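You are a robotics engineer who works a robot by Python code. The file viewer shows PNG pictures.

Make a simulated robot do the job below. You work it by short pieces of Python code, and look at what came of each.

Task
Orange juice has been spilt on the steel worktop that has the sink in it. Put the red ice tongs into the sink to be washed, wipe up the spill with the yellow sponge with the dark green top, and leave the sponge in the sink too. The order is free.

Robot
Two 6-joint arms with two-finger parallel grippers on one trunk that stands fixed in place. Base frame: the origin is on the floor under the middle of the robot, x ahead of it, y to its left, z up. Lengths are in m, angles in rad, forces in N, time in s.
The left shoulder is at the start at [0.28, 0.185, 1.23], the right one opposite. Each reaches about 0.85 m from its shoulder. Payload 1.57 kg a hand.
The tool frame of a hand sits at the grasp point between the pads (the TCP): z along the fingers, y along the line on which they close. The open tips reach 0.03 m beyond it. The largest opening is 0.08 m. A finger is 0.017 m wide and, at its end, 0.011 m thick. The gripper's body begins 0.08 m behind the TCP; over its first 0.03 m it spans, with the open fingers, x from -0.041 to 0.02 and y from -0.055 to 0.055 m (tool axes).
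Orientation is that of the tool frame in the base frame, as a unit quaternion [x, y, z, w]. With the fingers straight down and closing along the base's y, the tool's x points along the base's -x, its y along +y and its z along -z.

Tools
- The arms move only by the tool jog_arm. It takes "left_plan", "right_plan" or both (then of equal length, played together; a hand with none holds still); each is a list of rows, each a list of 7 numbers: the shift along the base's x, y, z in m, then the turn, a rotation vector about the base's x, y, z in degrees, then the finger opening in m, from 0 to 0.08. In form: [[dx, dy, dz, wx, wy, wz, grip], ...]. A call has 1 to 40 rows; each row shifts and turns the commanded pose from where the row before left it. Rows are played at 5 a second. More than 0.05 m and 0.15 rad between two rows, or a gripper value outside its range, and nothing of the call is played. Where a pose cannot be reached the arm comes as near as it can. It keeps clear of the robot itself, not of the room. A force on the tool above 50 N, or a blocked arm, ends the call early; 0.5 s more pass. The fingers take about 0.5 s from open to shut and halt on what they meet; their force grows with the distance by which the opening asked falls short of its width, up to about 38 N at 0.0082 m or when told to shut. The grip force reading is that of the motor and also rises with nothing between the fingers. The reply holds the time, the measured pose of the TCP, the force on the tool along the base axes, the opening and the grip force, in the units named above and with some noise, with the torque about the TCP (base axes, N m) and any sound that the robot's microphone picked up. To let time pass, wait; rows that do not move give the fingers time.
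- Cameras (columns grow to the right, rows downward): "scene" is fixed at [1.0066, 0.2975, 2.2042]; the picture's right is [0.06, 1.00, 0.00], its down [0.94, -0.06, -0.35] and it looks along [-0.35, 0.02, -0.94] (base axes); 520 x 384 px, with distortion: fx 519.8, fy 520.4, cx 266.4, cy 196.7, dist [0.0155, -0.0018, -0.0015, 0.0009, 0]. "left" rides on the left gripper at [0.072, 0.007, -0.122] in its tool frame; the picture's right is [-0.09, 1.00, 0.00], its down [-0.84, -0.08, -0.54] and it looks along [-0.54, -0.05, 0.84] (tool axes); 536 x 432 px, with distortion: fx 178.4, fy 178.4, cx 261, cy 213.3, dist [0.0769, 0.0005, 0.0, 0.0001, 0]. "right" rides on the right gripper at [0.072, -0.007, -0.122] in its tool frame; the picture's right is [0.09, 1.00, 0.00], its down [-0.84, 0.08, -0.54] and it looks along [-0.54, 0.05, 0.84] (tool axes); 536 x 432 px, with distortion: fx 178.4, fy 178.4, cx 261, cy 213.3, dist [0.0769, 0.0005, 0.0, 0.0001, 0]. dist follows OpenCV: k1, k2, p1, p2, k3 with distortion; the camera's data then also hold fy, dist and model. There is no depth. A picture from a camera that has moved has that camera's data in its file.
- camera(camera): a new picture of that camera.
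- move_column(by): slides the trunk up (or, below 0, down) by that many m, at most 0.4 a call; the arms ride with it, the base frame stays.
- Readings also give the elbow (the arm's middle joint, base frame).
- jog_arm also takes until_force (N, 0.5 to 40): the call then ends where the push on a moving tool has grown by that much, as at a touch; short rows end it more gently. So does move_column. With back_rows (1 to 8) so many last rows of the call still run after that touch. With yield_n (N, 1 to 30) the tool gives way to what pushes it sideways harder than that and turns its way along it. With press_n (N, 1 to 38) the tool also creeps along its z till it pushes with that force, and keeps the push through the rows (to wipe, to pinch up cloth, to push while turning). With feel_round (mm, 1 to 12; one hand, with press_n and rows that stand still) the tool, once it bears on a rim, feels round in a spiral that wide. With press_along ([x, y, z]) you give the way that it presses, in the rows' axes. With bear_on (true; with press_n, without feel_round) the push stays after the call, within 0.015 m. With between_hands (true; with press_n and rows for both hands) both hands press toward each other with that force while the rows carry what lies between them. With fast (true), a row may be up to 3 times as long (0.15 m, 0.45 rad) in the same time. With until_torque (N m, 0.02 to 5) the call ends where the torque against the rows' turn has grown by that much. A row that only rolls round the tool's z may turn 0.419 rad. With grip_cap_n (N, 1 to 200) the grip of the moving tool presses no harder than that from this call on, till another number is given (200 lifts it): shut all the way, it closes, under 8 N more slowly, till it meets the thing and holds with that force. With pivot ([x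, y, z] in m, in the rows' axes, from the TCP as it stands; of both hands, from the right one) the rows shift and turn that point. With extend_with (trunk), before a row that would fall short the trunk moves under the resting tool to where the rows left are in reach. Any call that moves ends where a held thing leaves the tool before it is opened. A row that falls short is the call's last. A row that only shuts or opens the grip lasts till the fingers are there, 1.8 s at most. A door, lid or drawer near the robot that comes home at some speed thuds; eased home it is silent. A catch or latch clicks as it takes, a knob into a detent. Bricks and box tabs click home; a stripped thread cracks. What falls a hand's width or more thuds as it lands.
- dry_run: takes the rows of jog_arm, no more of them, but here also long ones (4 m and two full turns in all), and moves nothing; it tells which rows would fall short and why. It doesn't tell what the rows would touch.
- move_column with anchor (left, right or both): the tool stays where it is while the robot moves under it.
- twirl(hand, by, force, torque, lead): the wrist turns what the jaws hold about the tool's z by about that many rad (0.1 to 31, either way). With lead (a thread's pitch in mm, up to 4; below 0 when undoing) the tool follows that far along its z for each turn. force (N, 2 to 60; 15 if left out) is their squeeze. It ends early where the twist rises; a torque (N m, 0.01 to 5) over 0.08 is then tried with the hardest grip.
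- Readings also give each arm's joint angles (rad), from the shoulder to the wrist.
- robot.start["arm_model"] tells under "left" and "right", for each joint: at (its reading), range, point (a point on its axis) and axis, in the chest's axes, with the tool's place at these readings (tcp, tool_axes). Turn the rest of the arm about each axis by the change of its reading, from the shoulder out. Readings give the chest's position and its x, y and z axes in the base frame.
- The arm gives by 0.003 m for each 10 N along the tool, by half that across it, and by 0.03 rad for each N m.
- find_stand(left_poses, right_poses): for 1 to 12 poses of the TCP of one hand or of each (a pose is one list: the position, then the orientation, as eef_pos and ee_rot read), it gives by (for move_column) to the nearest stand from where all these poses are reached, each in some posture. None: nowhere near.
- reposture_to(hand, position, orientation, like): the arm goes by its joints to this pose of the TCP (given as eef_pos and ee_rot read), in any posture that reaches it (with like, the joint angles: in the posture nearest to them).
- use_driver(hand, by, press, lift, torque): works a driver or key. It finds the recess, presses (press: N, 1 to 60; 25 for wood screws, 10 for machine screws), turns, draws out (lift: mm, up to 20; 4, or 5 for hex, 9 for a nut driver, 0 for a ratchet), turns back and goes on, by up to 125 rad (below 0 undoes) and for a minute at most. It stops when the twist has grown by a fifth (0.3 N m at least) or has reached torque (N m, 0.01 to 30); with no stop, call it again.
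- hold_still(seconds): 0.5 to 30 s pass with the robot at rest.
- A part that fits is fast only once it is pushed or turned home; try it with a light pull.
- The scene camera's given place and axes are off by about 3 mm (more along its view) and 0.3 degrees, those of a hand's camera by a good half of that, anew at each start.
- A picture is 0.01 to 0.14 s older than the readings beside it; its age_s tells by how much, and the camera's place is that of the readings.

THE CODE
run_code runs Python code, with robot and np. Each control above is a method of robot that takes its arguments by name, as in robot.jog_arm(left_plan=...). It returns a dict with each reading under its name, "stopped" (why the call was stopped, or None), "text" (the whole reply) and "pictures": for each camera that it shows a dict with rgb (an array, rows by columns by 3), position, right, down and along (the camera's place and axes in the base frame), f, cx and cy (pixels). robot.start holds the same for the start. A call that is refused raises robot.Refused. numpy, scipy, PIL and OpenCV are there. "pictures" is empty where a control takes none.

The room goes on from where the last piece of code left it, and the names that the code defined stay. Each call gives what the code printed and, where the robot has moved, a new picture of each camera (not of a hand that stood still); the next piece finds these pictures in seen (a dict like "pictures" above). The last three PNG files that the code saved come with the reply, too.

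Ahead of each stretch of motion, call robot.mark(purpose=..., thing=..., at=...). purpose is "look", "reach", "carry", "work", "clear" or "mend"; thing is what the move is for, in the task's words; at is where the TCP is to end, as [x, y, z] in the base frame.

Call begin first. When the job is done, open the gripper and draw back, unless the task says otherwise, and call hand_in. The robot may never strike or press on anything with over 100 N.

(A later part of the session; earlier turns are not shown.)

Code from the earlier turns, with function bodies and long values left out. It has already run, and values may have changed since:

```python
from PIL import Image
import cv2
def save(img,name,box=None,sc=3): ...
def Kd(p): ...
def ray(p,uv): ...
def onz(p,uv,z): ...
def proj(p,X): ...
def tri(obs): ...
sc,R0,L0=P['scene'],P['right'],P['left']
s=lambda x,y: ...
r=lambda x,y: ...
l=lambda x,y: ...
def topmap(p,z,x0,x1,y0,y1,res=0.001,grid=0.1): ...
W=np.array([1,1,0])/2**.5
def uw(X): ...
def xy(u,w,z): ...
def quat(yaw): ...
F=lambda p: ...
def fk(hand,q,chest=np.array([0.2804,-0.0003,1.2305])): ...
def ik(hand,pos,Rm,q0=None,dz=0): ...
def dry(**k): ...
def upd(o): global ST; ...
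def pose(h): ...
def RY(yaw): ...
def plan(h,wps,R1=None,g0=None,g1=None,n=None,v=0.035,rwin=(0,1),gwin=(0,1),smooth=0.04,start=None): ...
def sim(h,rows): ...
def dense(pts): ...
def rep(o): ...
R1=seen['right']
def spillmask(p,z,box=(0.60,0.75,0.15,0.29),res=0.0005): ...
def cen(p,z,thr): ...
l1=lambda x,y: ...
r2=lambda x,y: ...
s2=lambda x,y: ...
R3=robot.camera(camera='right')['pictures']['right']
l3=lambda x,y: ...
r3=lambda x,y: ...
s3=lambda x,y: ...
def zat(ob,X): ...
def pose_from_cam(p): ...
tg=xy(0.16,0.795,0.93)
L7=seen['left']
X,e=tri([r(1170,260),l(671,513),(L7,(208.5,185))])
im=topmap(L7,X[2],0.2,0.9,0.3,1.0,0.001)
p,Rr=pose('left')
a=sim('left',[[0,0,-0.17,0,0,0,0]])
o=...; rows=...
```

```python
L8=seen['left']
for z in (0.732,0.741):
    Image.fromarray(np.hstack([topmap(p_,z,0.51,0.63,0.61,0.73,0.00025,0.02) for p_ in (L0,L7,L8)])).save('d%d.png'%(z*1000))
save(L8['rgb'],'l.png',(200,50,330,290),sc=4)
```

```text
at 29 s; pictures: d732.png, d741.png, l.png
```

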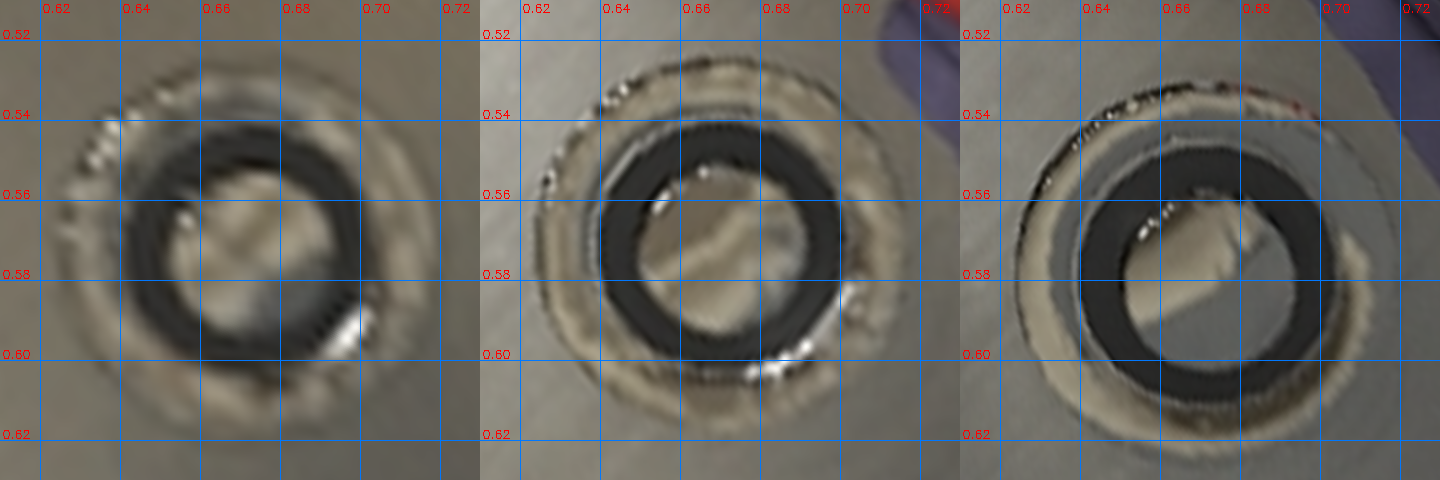

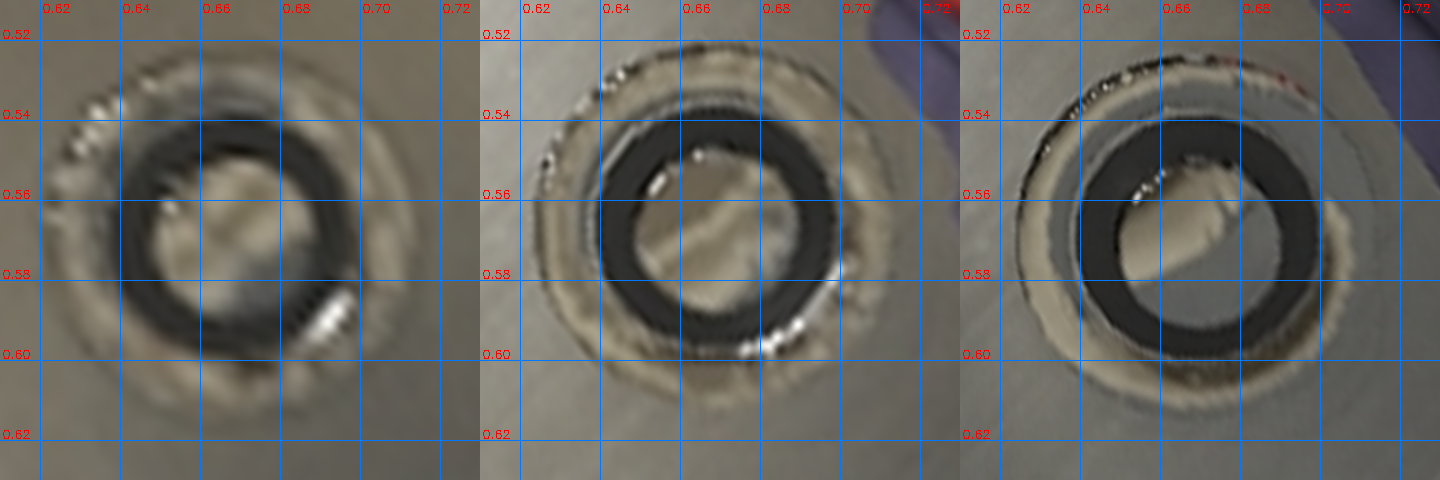

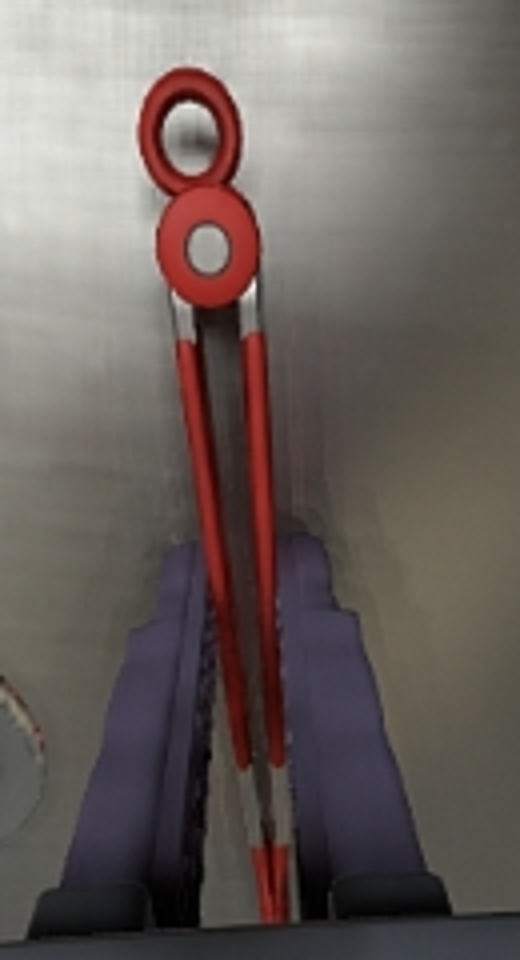

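```python
p,Rr=pose('left')
robot.mark(purpose='clear',thing='red ice tongs',at=F(p+[0,0,0.06]))
rows=[[0,0,0,0,0,0,w] for w in (0.025,0.04,0.055,0.058)]+[[0,0,dz,0,0,0,0.058] for dz in (0.008,0.02,0.03)]
start=(p+[0,0,0.058],Rr)
spc=np.array([0.595,0.3246])
rows2=plan('left',[xy(0.155,0.795,1.0),xy(-0.05,0.71,1.03),[*spc,1.015]],RY(-40),0.058,0.08,v=0.036,smooth=0.07,rwin=(0.22,0.97),gwin=(0.2,0.5),start=start)
print(len(rows2),np.abs(rows2).max(0))
o=robot.jog_arm(left_plan=rows);rep(o)
if o['stopped'] is None:
    L9=robot.camera(camera='left')['pictures']['left'];save(L9['rgb'],'l.png',sc=2)
    if o['left_width']>0.05:
        robot.mark(purpose='reach',thing='yellow sponge with the dark green top',at=F([*spc,1.015]))
        o=robot.jog_arm(left_plan=rows2);rep(o)
```

```text
17 [0.0135 0.033  0.0356 0.0394 0.0266 8.702  0.08  ]
{'stopped': None, 'time': 31.6, 'left_eef_pos': [0.4513, 0.6824, 0.8316], 'left_ee_rot': [-0.484, 0.875, -0.003, -0.001], 'left_wrist_force': [0.3, 1.0, 0.0], 'left_moment': [0.01, 0.01, -0.01], 'left_width': 0.0582, 'left_grip_force': 0.1, 'right_eef_pos': [0.5775, -0.1597, 1.2142], 'right_ee_rot': [0.0, 1.0, -0.001, 0.0], 'right_wrist_force': [-0.2, -0.2, 0.1], 'right_moment': [-0.02, -0.01, 0.04], 'right_width': 0.0802, 'right_grip_force': 0.1, 'chest position': [0.2804, -0.0002, 1.2304]}
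left joints allow a turn about the tool's z of: [2.793, -3.142]
Traceback (most recent call last):
  File "code22", line 14, in <module>
    o=robot.jog_arm(left_plan=rows2);rep(o)
Refused: row 6 steps farther than a row can; nothing moved
at 32 s; pictures: scene, left, l.png
```

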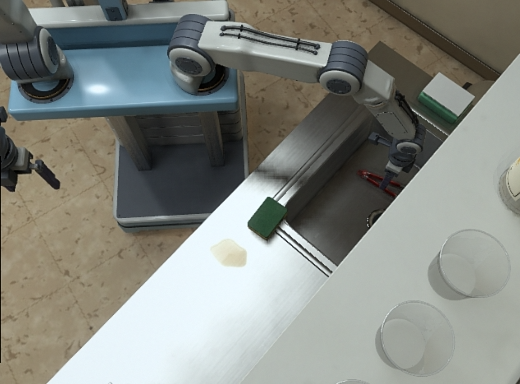

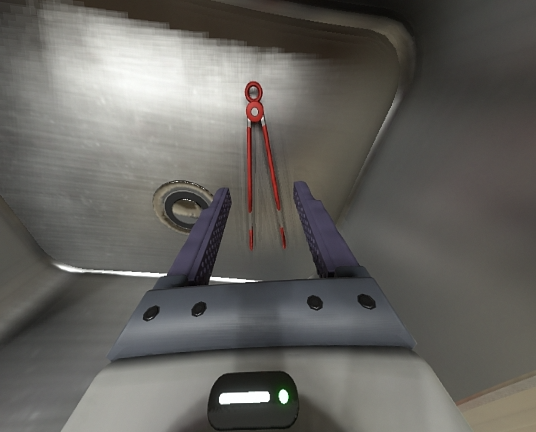

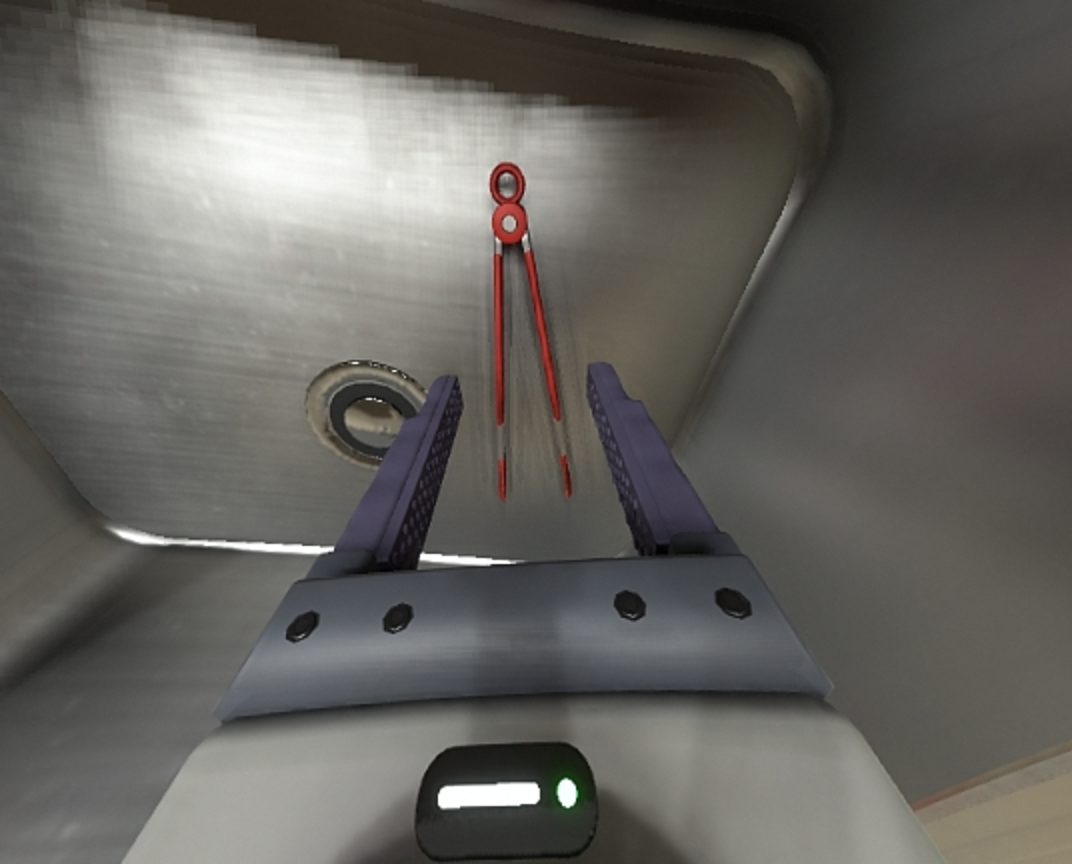

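```python
rows2=plan('left',[xy(0.155,0.785,0.98),xy(0.04,0.72,1.02),[*spc,1.015]],RY(-40),0.058,0.08,n=19,smooth=0.07,rwin=(0.17,0.97),gwin=(0.2,0.5))
print(len(rows2),np.abs(rows2).max(0))
robot.mark(purpose='reach',thing='yellow sponge with the dark green top',at=F([*spc,1.015]))
o=robot.jog_arm(left_plan=rows2);rep(o)
```

```text
19 [0.0144 0.0282 0.0303 0.0236 0.0188 7.1983 0.08  ]
{'stopped': None, 'time': 35.9, 'left_eef_pos': [0.5947, 0.3252, 1.0154], 'left_ee_rot': [0.342, 0.94, 0.0, -0.001], 'left_wrist_force': [-0.6, 0.6, 0.5], 'left_moment': [0.01, 0.01, -0.01], 'left_width': 0.0784, 'left_grip_force': 0.0, 'right_eef_pos': [0.5776, -0.1598, 1.2142], 'right_ee_rot': [0.0, 1.0, -0.001, 0.0], 'right_wrist_force': [0.5, -0.3, 0.1], 'right_moment': [0.01, 0.01, -0.01], 'right_width': 0.0802, 'right_grip_force': 0.2, 'chest position': [0.2804, -0.0003, 1.2305]}
left joints allow a turn about the tool's z of: [1.92, -4.014]
at 36 s; pictures: scene, left
```

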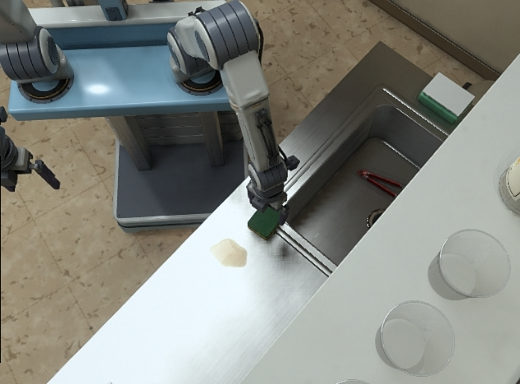

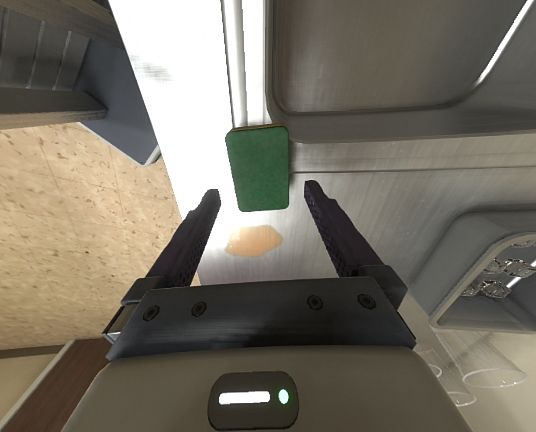

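```python
L10=seen['left'];p,Rr=pose('left')
def green_rect(pc,z):
    box=(0.51,0.68,0.24,0.41);im=topmap(pc,z,*box,0.0005,0).astype(float)
    m=((im[...,1]-im[...,0])>10)&(im[...,1]>im[...,2]+3)
    n,lab,st,c=cv2.connectedComponentsWithStats(m.astype('u1'));i=1+st[1:,4].argmax()
    pts=np.argwhere(lab==i).astype('f4');(a,b),(w_,h_),an=cv2.minAreaRect(pts)
    return np.round([box[0]+a*.0005,box[2]+b*.0005,w_*.0005,h_*.0005,an],4)
for z in (0.935,0.94,0.945):
    print(z)
    for nme,pc in (('sc',sc),('R0',R0),('L0',L0),('L10',L10)): print('  ',nme,green_rect(pc,z))
save(L10['rgb'],'l.png',(190,100,340,270),sc=6)
save(R1['rgb'],'r.png',(430,115,536,205),sc=9)
```

```text
0.935
   sc [ 0.5891  0.324   0.0684  0.1001 50.8263]
   R0 [ 0.5965  0.326   0.0697  0.0979 49.8208]
   L0 [ 0.6017  0.325   0.0689  0.1005 49.3045]
   L10 [ 0.5979  0.3234  0.0679  0.0995 50.1364]
0.94
   sc [ 0.5906  0.3239  0.0683  0.0999 50.9061]
   R0 [ 0.5957  0.3229  0.0687  0.0967 49.8828]
   L0 [ 0.598   0.3262  0.0678  0.099  49.3987]
   L10 [ 0.5967  0.3246  0.0662  0.0972 50.3009]
0.945
   sc [ 0.5923  0.3236  0.0681  0.0993 50.856 ]
   R0 [ 0.5949  0.3197  0.068   0.0954 49.8645]
   L0 [ 0.5941  0.3272  0.0668  0.0973 49.7636]
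   L10 [ 0.5954  0.326   0.0645  0.0947 50.1944]
at 36 s; pictures: l.png, r.png
```

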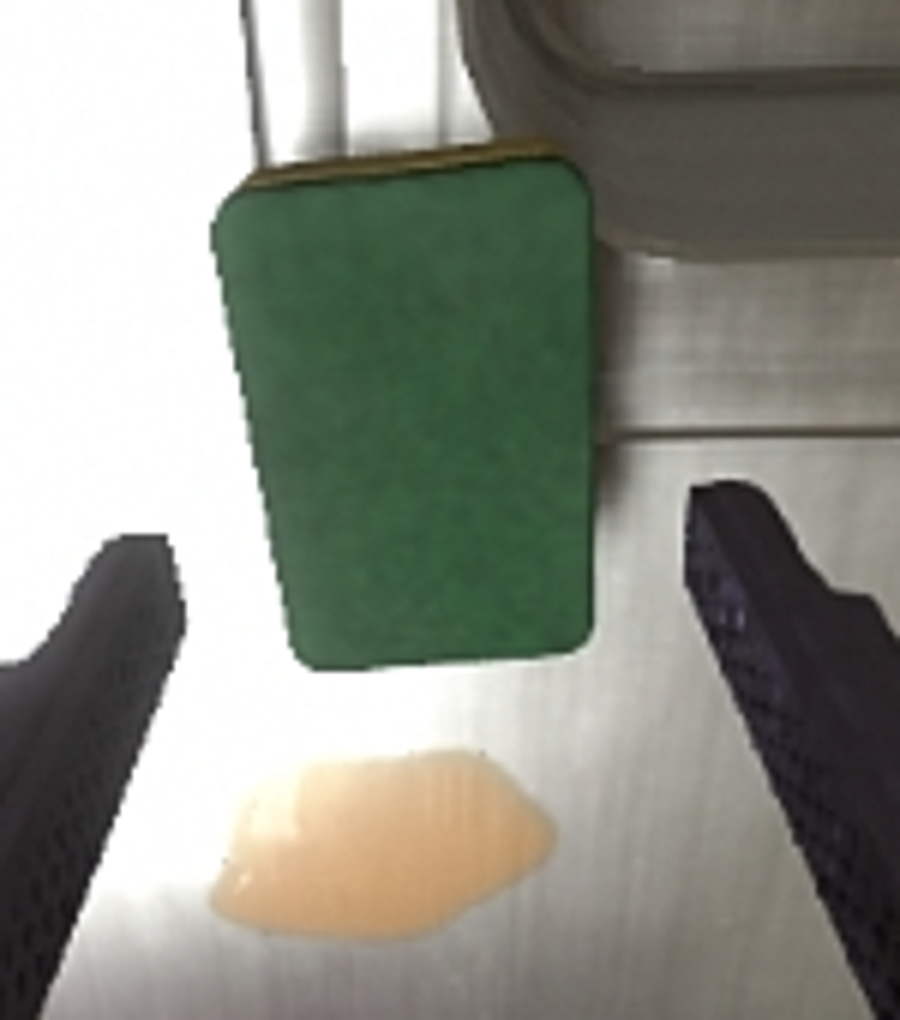

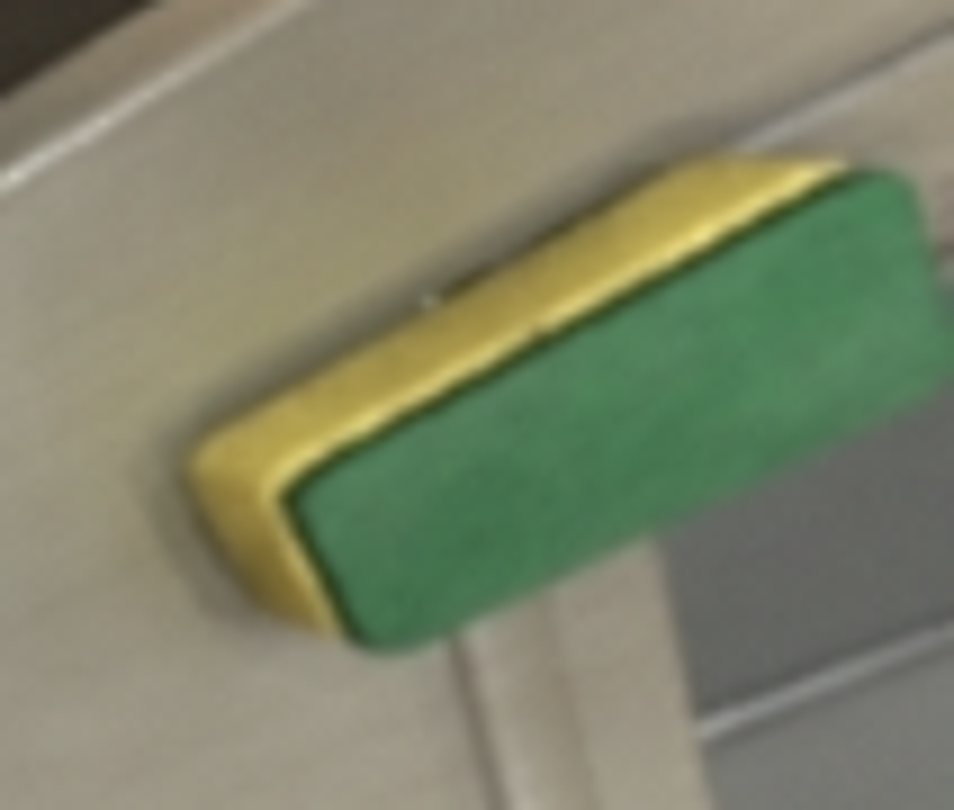

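```python
gt=np.array([0.5953,0.3245,0.949])
robot.mark(purpose='reach',thing='yellow sponge with the dark green top',at=F(gt))
o=robot.jog_arm(left_plan=plan('left',[gt],RY(-39.8),0.08,n=7));rep(o)
if o['stopped'] is None and abs(o['left_wrist_force'][2])<3:
    L11=robot.camera(camera='left')['pictures']['left'];save(L11['rgb'],'l.png',(160,80,380,300),sc=4)
    o=robot.jog_arm(left_plan=[[0,0,0,0,0,0,0.0]],grip_cap_n=22);rep(o)
```

```text
{'stopped': None, 'time': 37.6, 'left_eef_pos': [0.5971, 0.3259, 0.9496], 'left_ee_rot': [0.342, 0.94, -0.001, 0.0], 'left_wrist_force': [-0.9, 0.1, 0.1], 'left_moment': [0.02, -0.04, -0.01], 'left_width': 0.0784, 'left_grip_force': 0.0, 'right_eef_pos': [0.5776, -0.1597, 1.2142], 'right_ee_rot': [0.0, 1.0, -0.001, 0.0], 'right_wrist_force': [0.5, -0.1, 0.0], 'right_moment': [0.0, -0.02, 0.06], 'right_width': 0.0802, 'right_grip_force': 0.0, 'chest position': [0.2804, -0.0002, 1.2305]}
left joints allow a turn about the tool's z of: [1.92, -4.189]
{'stopped': None, 'time': 41.0, 'left_eef_pos': [0.5971, 0.3255, 0.9496], 'left_ee_rot': [0.342, 0.94, 0.0, 0.0], 'left_wrist_force': [-0.3, 0.8, 1.8], 'left_mean force': [-0.03, 0.09, 0.71], 'left_moment': [-0.01, 0.01, -0.05], 'left_width': 0.0274, 'left_grip_force': 14.3, 'right_eef_pos': [0.5775, -0.1598, 1.2143], 'right_ee_rot': [0.0, 1.0, -0.001, 0.0], 'right_wrist_force': [0.6, 0.1, -0.7], 'right_mean force': [-0.05, -0.01, 0.03], 'right_moment': [0.02, 0.03, 0.05], 'right_width': 0.0802, 'right_grip_force': 0.1, 'chest position': [0.2803, -0.0003, 1.2305]}
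left joints allow a turn about the tool's z of: [1.92, -4.189]
at 41 s; pictures: scene, left, l.png
```

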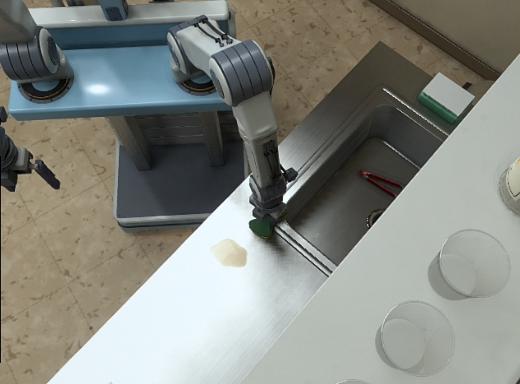

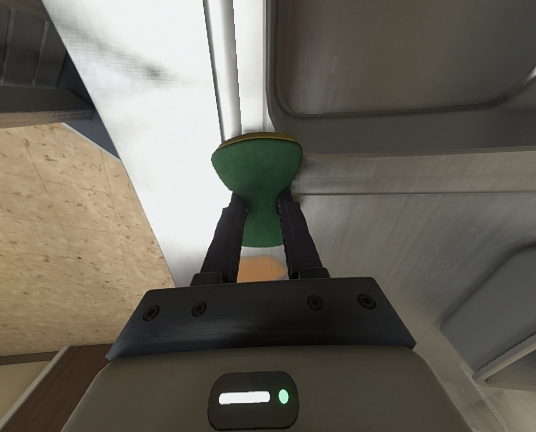

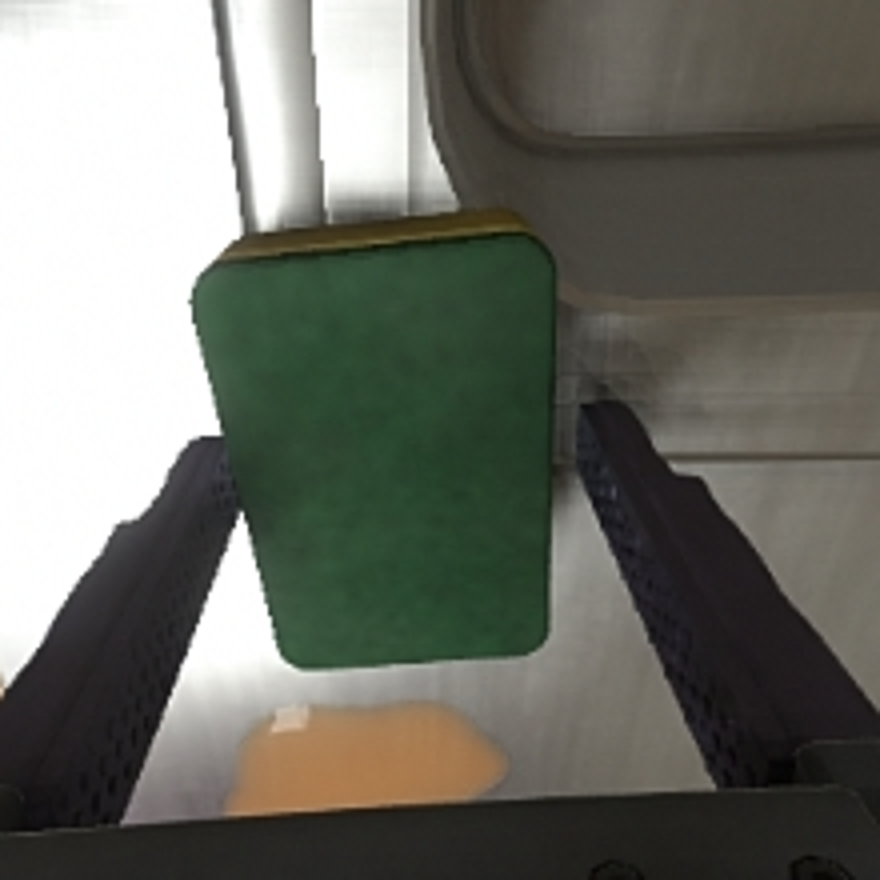

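```python
A=np.array([np.cos(np.radians(-39.8)),np.sin(np.radians(-39.8)),0]);B=np.array([-A[1],A[0],0])
SC=np.array([0.6765,0.2225,0])
im=spillmask(R0,0.909);m=((im[...,0]-im[...,2])>45)&(im[...,0]>im[...,1]+2);n,lab,st,c=cv2.connectedComponentsWithStats(m.astype('u1'));i=1+st[1:,4].argmax()
q=np.argwhere(lab==i)*.0005+[0.60,0.15]-SC[:2];print('a',(q@A[:2]).min(),(q@A[:2]).max(),'b',(q@B[:2]).min(),(q@B[:2]).max())
p,Rr=pose('left')
st0=SC-0.053*B
robot.mark(purpose='carry',thing='yellow sponge with the dark green top',at=F(st0+[0,0,0.948]))
rows=[[0,0,0,0,0,0,0.036],[0,0,0,0,0,0,0.042]]+plan('left',[p+[0,0,0.028],st0+[0,0,0.978],st0+[0,0,0.958]],RY(-39.8),0.042,v=0.022,smooth=0.025)
o=robot.jog_arm(left_plan=rows);rep(o)
```

```text
a -0.031498485335747596 0.03610590821413509 b -0.04084530202192061 0.047501607533400485
{'stopped': None, 'time': 44.3, 'left_eef_pos': [0.6411, 0.1808, 0.9573], 'left_ee_rot': [0.342, 0.94, 0.0, 0.0], 'left_wrist_force': [0.4, 0.3, 0.9], 'left_moment': [-0.04, -0.02, 0.03], 'left_width': 0.0438, 'left_grip_force': 6.1, 'right_eef_pos': [0.5775, -0.1599, 1.2143], 'right_ee_rot': [0.0, 1.0, -0.001, 0.0], 'right_wrist_force': [-1.1, -0.2, -0.4], 'right_moment': [-0.02, 0.01, -0.02], 'right_width': 0.0802, 'right_grip_force': 0.1, 'chest position': [0.2803, -0.0003, 1.2305]}
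left joints allow a turn about the tool's z of: [2.269, -3.665]
at 44 s; pictures: scene, left
```

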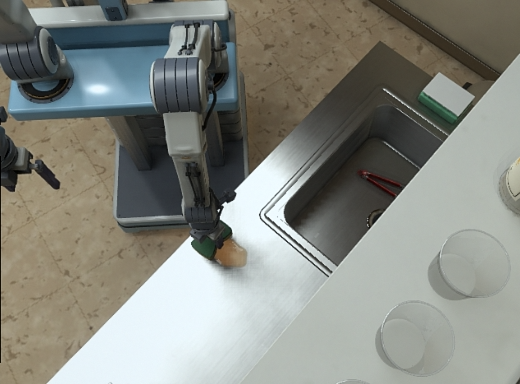

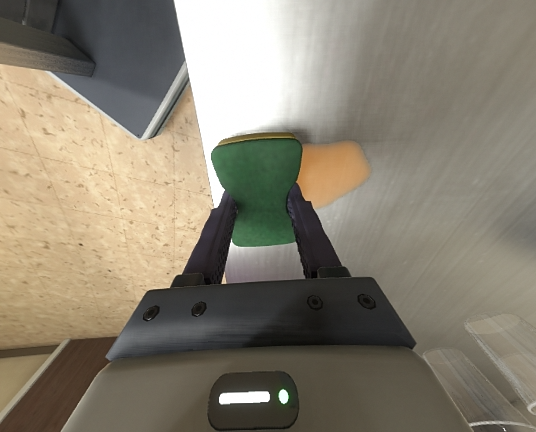

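```python
G=0.042
robot.mark(purpose='work',thing='spilt orange juice',at=F(SC+0.062*B+[0,0,0.946]))
o=robot.jog_arm(left_plan=[[0,0,-0.004,0,0,0,G]]+[[0,0,-0.002,0,0,0,G]]*5,until_force=3);rep(o)
if o['left_eef_pos'][2]>0.9425:
    p,Rr=pose('left');e=SC+0.062*B+0.002*A;e[2]=p[2]
    rows=plan('left',[e],None,G,n=20)
    o=robot.jog_arm(left_plan=rows,press_n=4);rep(o)
    R12=robot.camera(camera='right')['pictures']['right'];save(R12['rgb'],'r.png',(350,130,536,270),sc=6)
```

```text
{'stopped': "stopped in row 6 (left hand): the force on the tool changed by as much as was asked; the commanded pose now lies on the row's line, as far along as the tool got", 'time': 46.4, 'left_eef_pos': [0.6418, 0.1831, 0.9461], 'left_ee_rot': [0.342, 0.94, 0.0, 0.0], 'left_wrist_force': [-0.9, 0.3, 2.0], 'left_moment': [0.0, 0.0, -0.03], 'left_width': 0.0437, 'left_grip_force': 6.2, 'right_eef_pos': [0.5775, -0.1598, 1.2142], 'right_ee_rot': [0.0, 1.0, -0.001, 0.0], 'right_wrist_force': [-0.3, -0.1, 0.2], 'right_moment': [-0.02, 0.03, -0.01], 'right_width': 0.0802, 'right_grip_force': 0.1, 'chest position': [0.2804, -0.0003, 1.2305]}
left joints allow a turn about the tool's z of: [2.269, -3.665]
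stopped in row 6 (left hand): the force on the tool changed by as much as was asked; the commanded pose now lies on the row's line, as far along as the tool got
{'stopped': None, 'time': 50.7, 'left_eef_pos': [0.7162, 0.269, 0.9452], 'left_ee_rot': [0.338, 0.941, -0.001, -0.001], 'left_wrist_force': [-0.2, -1.3, 3.0], 'left_moment': [-0.07, 0.05, 0.0], 'left_width': 0.0437, 'left_grip_force': 6.6, 'right_eef_pos': [0.5774, -0.1599, 1.2142], 'right_ee_rot': [0.0, 1.0, -0.001, 0.0], 'right_wrist_force': [0.0, 1.1, -0.7], 'right_moment': [0.0, 0.01, 0.01], 'right_width': 0.0802, 'right_grip_force': 0.0, 'chest position': [0.2803, -0.0003, 1.2305]}
left joints allow a turn about the tool's z of: [2.094, -3.84]
at 51 s; pictures: scene, left, r.png
```

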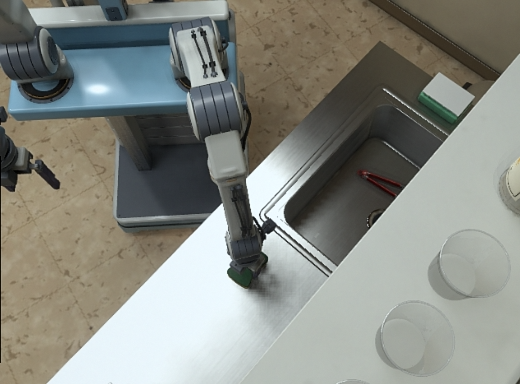

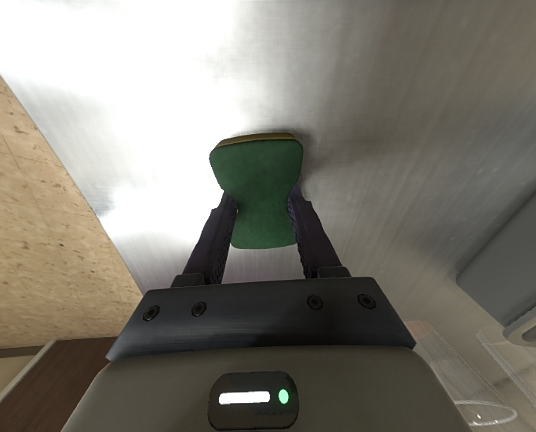

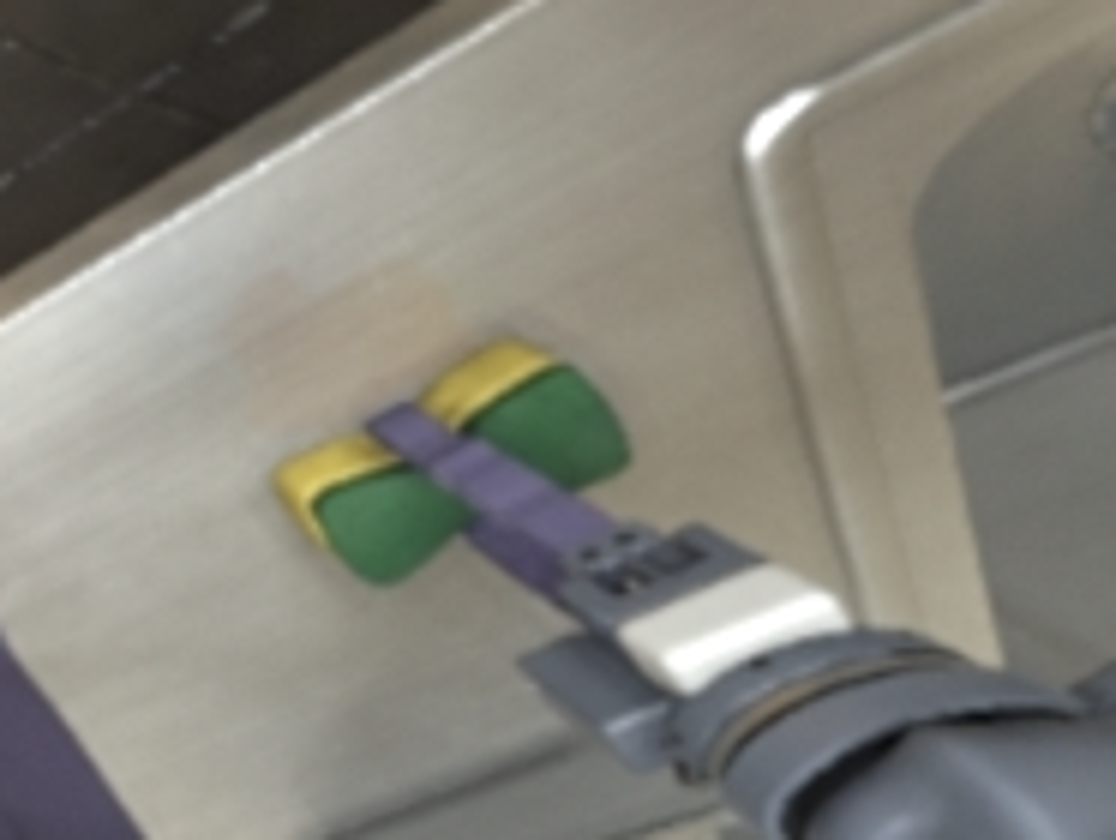

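```python
def chroma(pc,box=(0.57,0.80,0.10,0.35)):
    im=topmap(pc,0.909,*box,0.0005,0).astype('f4');im=cv2.GaussianBlur(im,(0,0),3)
    c=(im[...,0]-im[...,1])/(im.sum(2)/3+1)
    g=np.clip((c+0.01)/0.12*255,0,255).astype('u1');g=cv2.applyColorMap(g,cv2.COLORMAP_INFERNO)[...,::-1].copy()
    return np.hstack([topmap(pc,0.909,*box,0.0005,0.05),g])
def avg(cam,n=6):
    ps=[robot.camera(camera=cam)['pictures'][cam] for _ in range(n)];p_=dict(ps[0]);p_['rgb']=np.mean([x['rgb'] for x in ps],0).round().astype('u1');return p_
Ra=avg('right');La=avg('left',3)
Image.fromarray(np.vstack([chroma(R3),chroma(Ra),chroma(La)])).save('m.png')
```

```text
at 51 s; pictures: m.png
```

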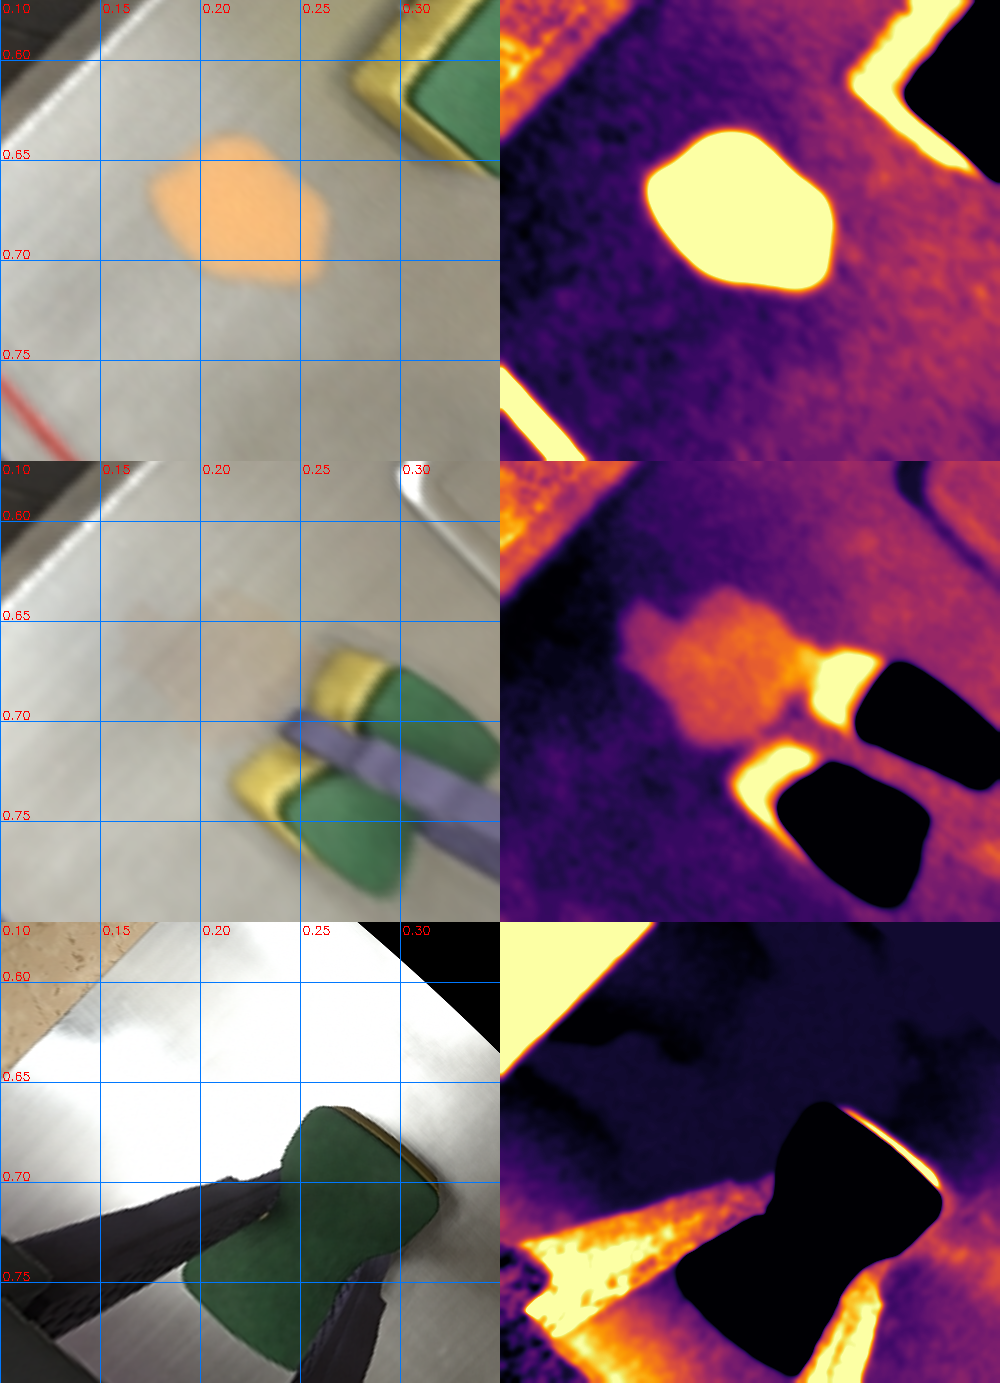

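```python
p,Rr=pose('left');z=np.array([0,0,p[2]])
e1=SC-0.066*B+0.006*A+z;e2=SC+0.072*B+0.0*A+z
rows=plan('left',[e1],None,G,n=18)+plan('left',[e2],None,G,n=18,start=(e1,Rr))
robot.mark(purpose='work',thing='spilt orange juice',at=F(e2))
o=robot.jog_arm(left_plan=rows,press_n=5);rep(o)
Ra=avg('right');Image.fromarray(chroma(Ra)).save('m.png');save(Ra['rgb'],'r.png',(350,130,536,270),sc=6)
```

```text
{'stopped': None, 'time': 58.4, 'left_eef_pos': [0.7235, 0.2776, 0.9417], 'left_ee_rot': [0.338, 0.941, -0.002, -0.002], 'left_wrist_force': [-1.6, -1.4, 5.8], 'left_moment': [-0.1, 0.1, -0.01], 'left_width': 0.044, 'left_grip_force': 6.8, 'right_eef_pos': [0.5773, -0.16, 1.2144], 'right_ee_rot': [0.0, 1.0, -0.001, 0.0], 'right_wrist_force': [-0.8, 0.1, 0.1], 'right_moment': [0.01, -0.02, 0.03], 'right_width': 0.0802, 'right_grip_force': 0.1, 'chest position': [0.2802, -0.0004, 1.2306]}
left joints allow a turn about the tool's z of: [2.094, -3.84]
at 58 s; pictures: scene, left, m.png, r.png
```

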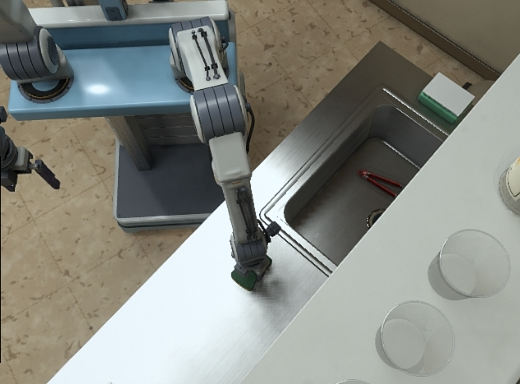

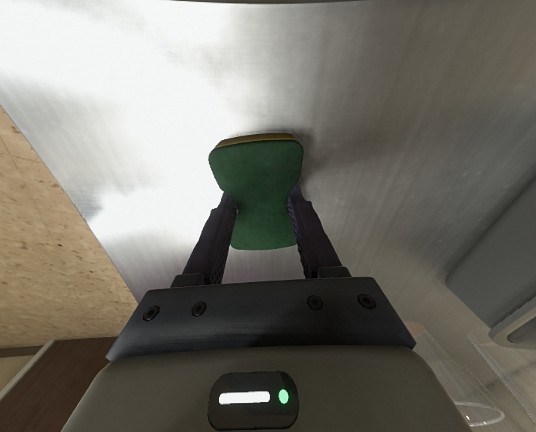

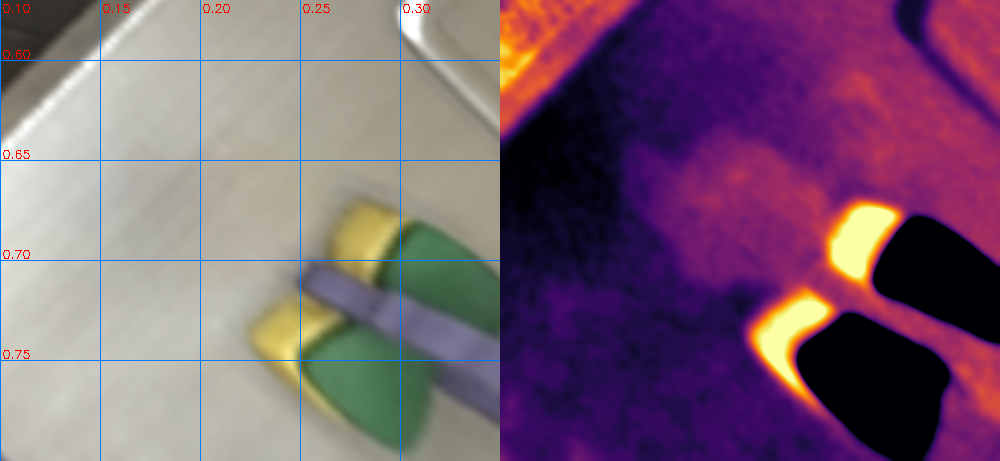

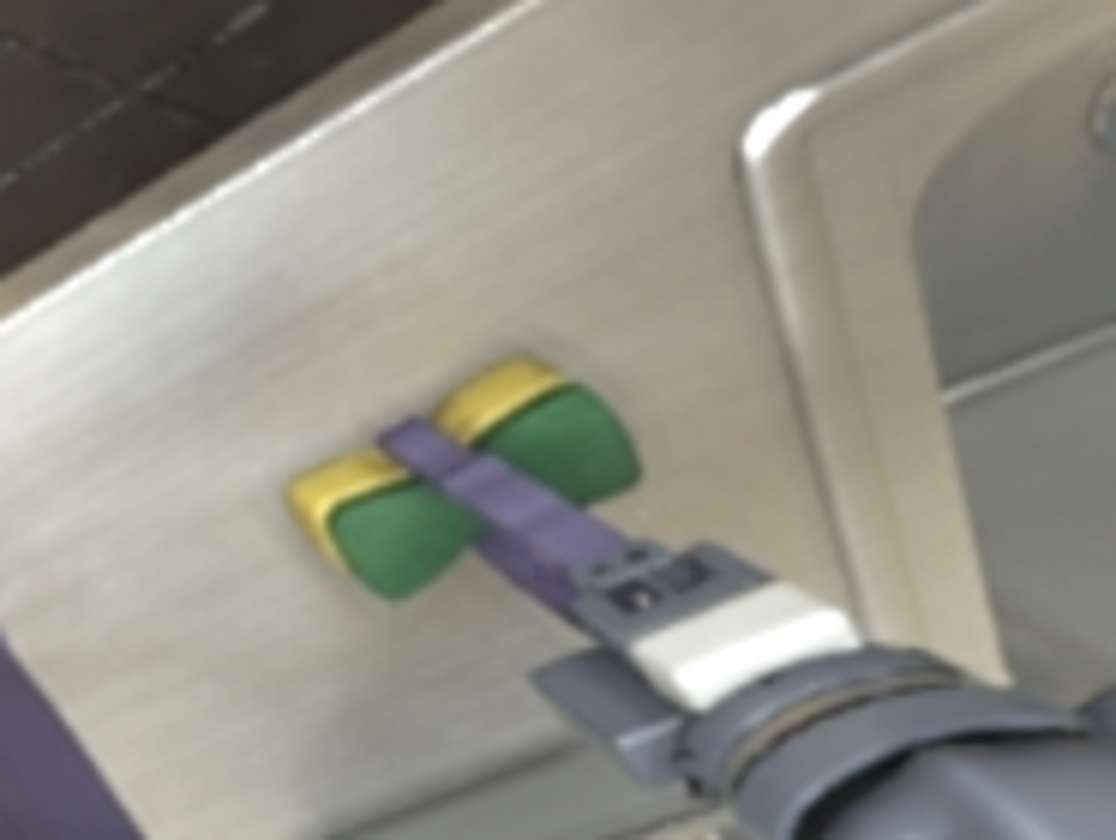

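```python
p,Rr=pose('left');z=np.array([0,0,p[2]])
pts=[SC-0.064*B+0.008*A+z,SC+0.06*B-0.002*A+z,SC-0.064*B+0.002*A+z,SC+0.075*B+0.002*A+z]
rows=[];cur=p
for e in pts: rows+=plan('left',[e],None,G,n=10,start=(cur,Rr));cur=e
robot.mark(purpose='work',thing='spilt orange juice',at=F(cur))
o=robot.jog_arm(left_plan=rows,press_n=4.5);rep(o)
Rb=avg('right',8);Image.fromarray(np.vstack([chroma(Ra),chroma(Rb)])).save('m.png');save(Rb['rgb'],'r.png',(350,130,536,270),sc=6)
```

```text
{'stopped': None, 'time': 66.8, 'left_eef_pos': [0.7262, 0.2777, 0.9414], 'left_ee_rot': [0.338, 0.941, -0.002, -0.002], 'left_wrist_force': [-1.6, -1.9, 5.5], 'left_moment': [-0.07, 0.02, 0.02], 'left_width': 0.0437, 'left_grip_force': 6.9, 'right_eef_pos': [0.5773, -0.1599, 1.2144], 'right_ee_rot': [0.0, 1.0, -0.001, 0.0], 'right_wrist_force': [0.5, -0.3, -0.1], 'right_moment': [-0.02, -0.03, -0.01], 'right_width': 0.0802, 'right_grip_force': 0.2, 'chest position': [0.2802, -0.0004, 1.2306]}
left joints allow a turn about the tool's z of: [2.094, -3.84]
at 67 s; pictures: scene, m.png, r.png
```

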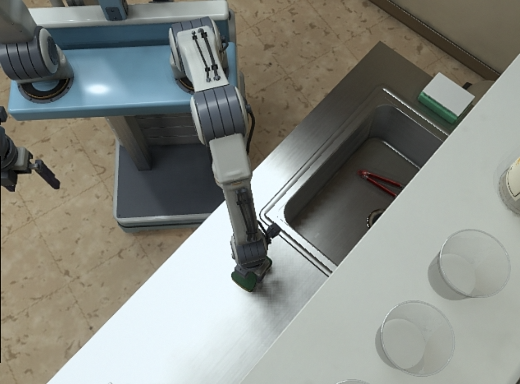

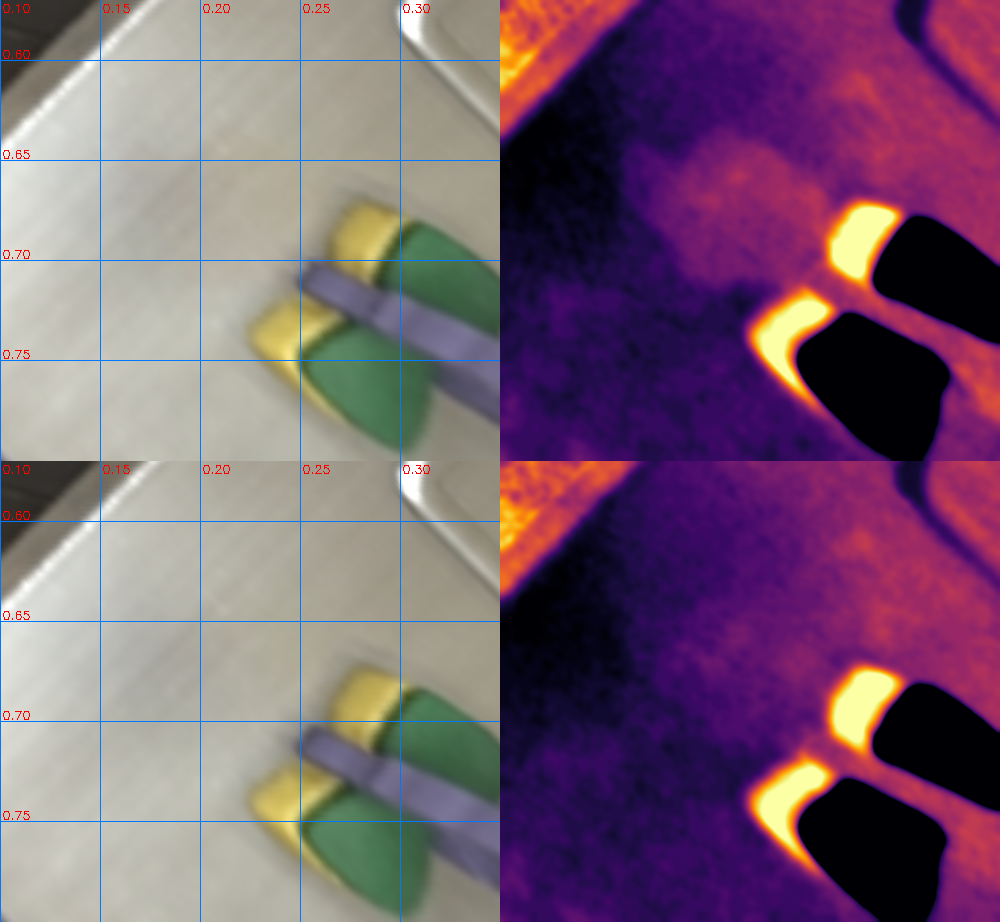

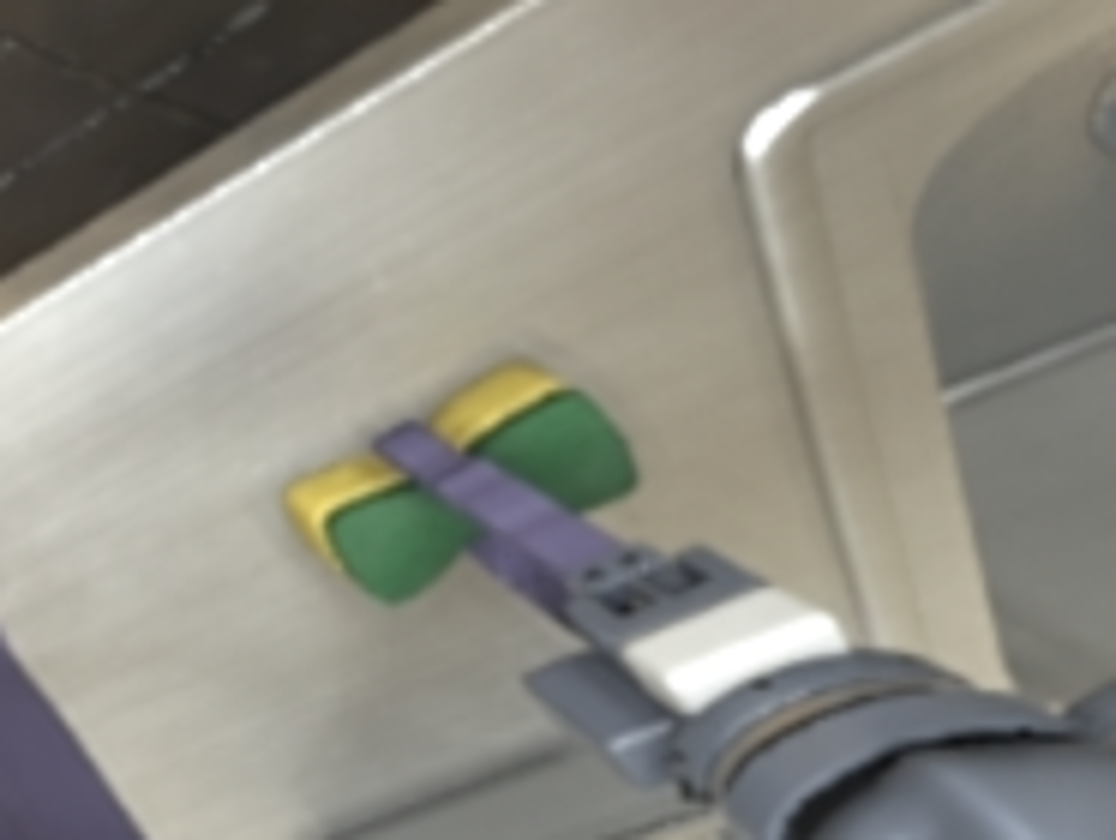

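```python
box=(0.57,0.80,0.10,0.35)
def cmap(pc,sg=4):
    im=cv2.GaussianBlur(topmap(pc,0.909,*box,0.0005,0).astype('f4'),(0,0),sg);return (im[...,0]-im[...,1])/(im.sum(2)/3+1)
c0=cmap(R3);m0=(c0>0.15);n,lab,st,c=cv2.connectedComponentsWithStats(m0.astype('u1'));m0=lab==lab[int((0.6765-0.57)/.0005),int((0.2225-0.10)/.0005)]
XX,YY=np.meshgrid(np.arange(c0.shape[0])*.0005+.57,np.arange(c0.shape[1])*.0005+.10,indexing='ij')
aa=(XX-SC[0])*A[0]+(YY-SC[1])*A[1];bb=(XX-SC[0])*B[0]+(YY-SC[1])*B[1]
inner=(np.abs(aa)<0.02)&(bb>-0.025)&(bb<0.01);outer=(np.abs(aa)>0.045)&(np.abs(aa)<0.06)&(bb>-0.025)&(bb<0.01)
for nme,pc in (('full',R3),('1',R12),('3',Ra),('7',Rb)):
    c=cmap(pc);print(nme,c[inner].mean()-c[outer].mean(),[round(float(c[(np.abs(aa-x)<0.005)&(bb>-0.025)&(bb<0.01)].mean()),3) for x in np.arange(-0.07,0.075,0.01)])
g=np.clip((cmap(Rb)+0.005)/0.06*255,0,255).astype('u1');Image.fromarray(cv2.applyColorMap(g,cv2.COLORMAP_TURBO)[...,::-1]).resize((1000,920)).save('m.png')
```

```text
full 0.29644543 [0.037, 0.032, 0.026, 0.026, 0.162, 0.299, 0.317, 0.321, 0.316, 0.296, 0.207, 0.035, 0.01, 0.009, 0.009]
1 0.04633266 [0.032, 0.027, 0.025, 0.024, 0.055, 0.069, 0.067, 0.064, 0.062, 0.06, 0.05, 0.031, 0.012, 0.007, 0.009]
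3 0.019120298 [0.03, 0.026, 0.023, 0.022, 0.033, 0.038, 0.038, 0.035, 0.033, 0.028, 0.026, 0.016, 0.009, 0.006, 0.005]
7 0.0058522243 [0.029, 0.026, 0.023, 0.022, 0.023, 0.024, 0.023, 0.02, 0.019, 0.013, 0.011, 0.006, 0.005, 0.005, 0.005]
at 67 s; pictures: m.png
```

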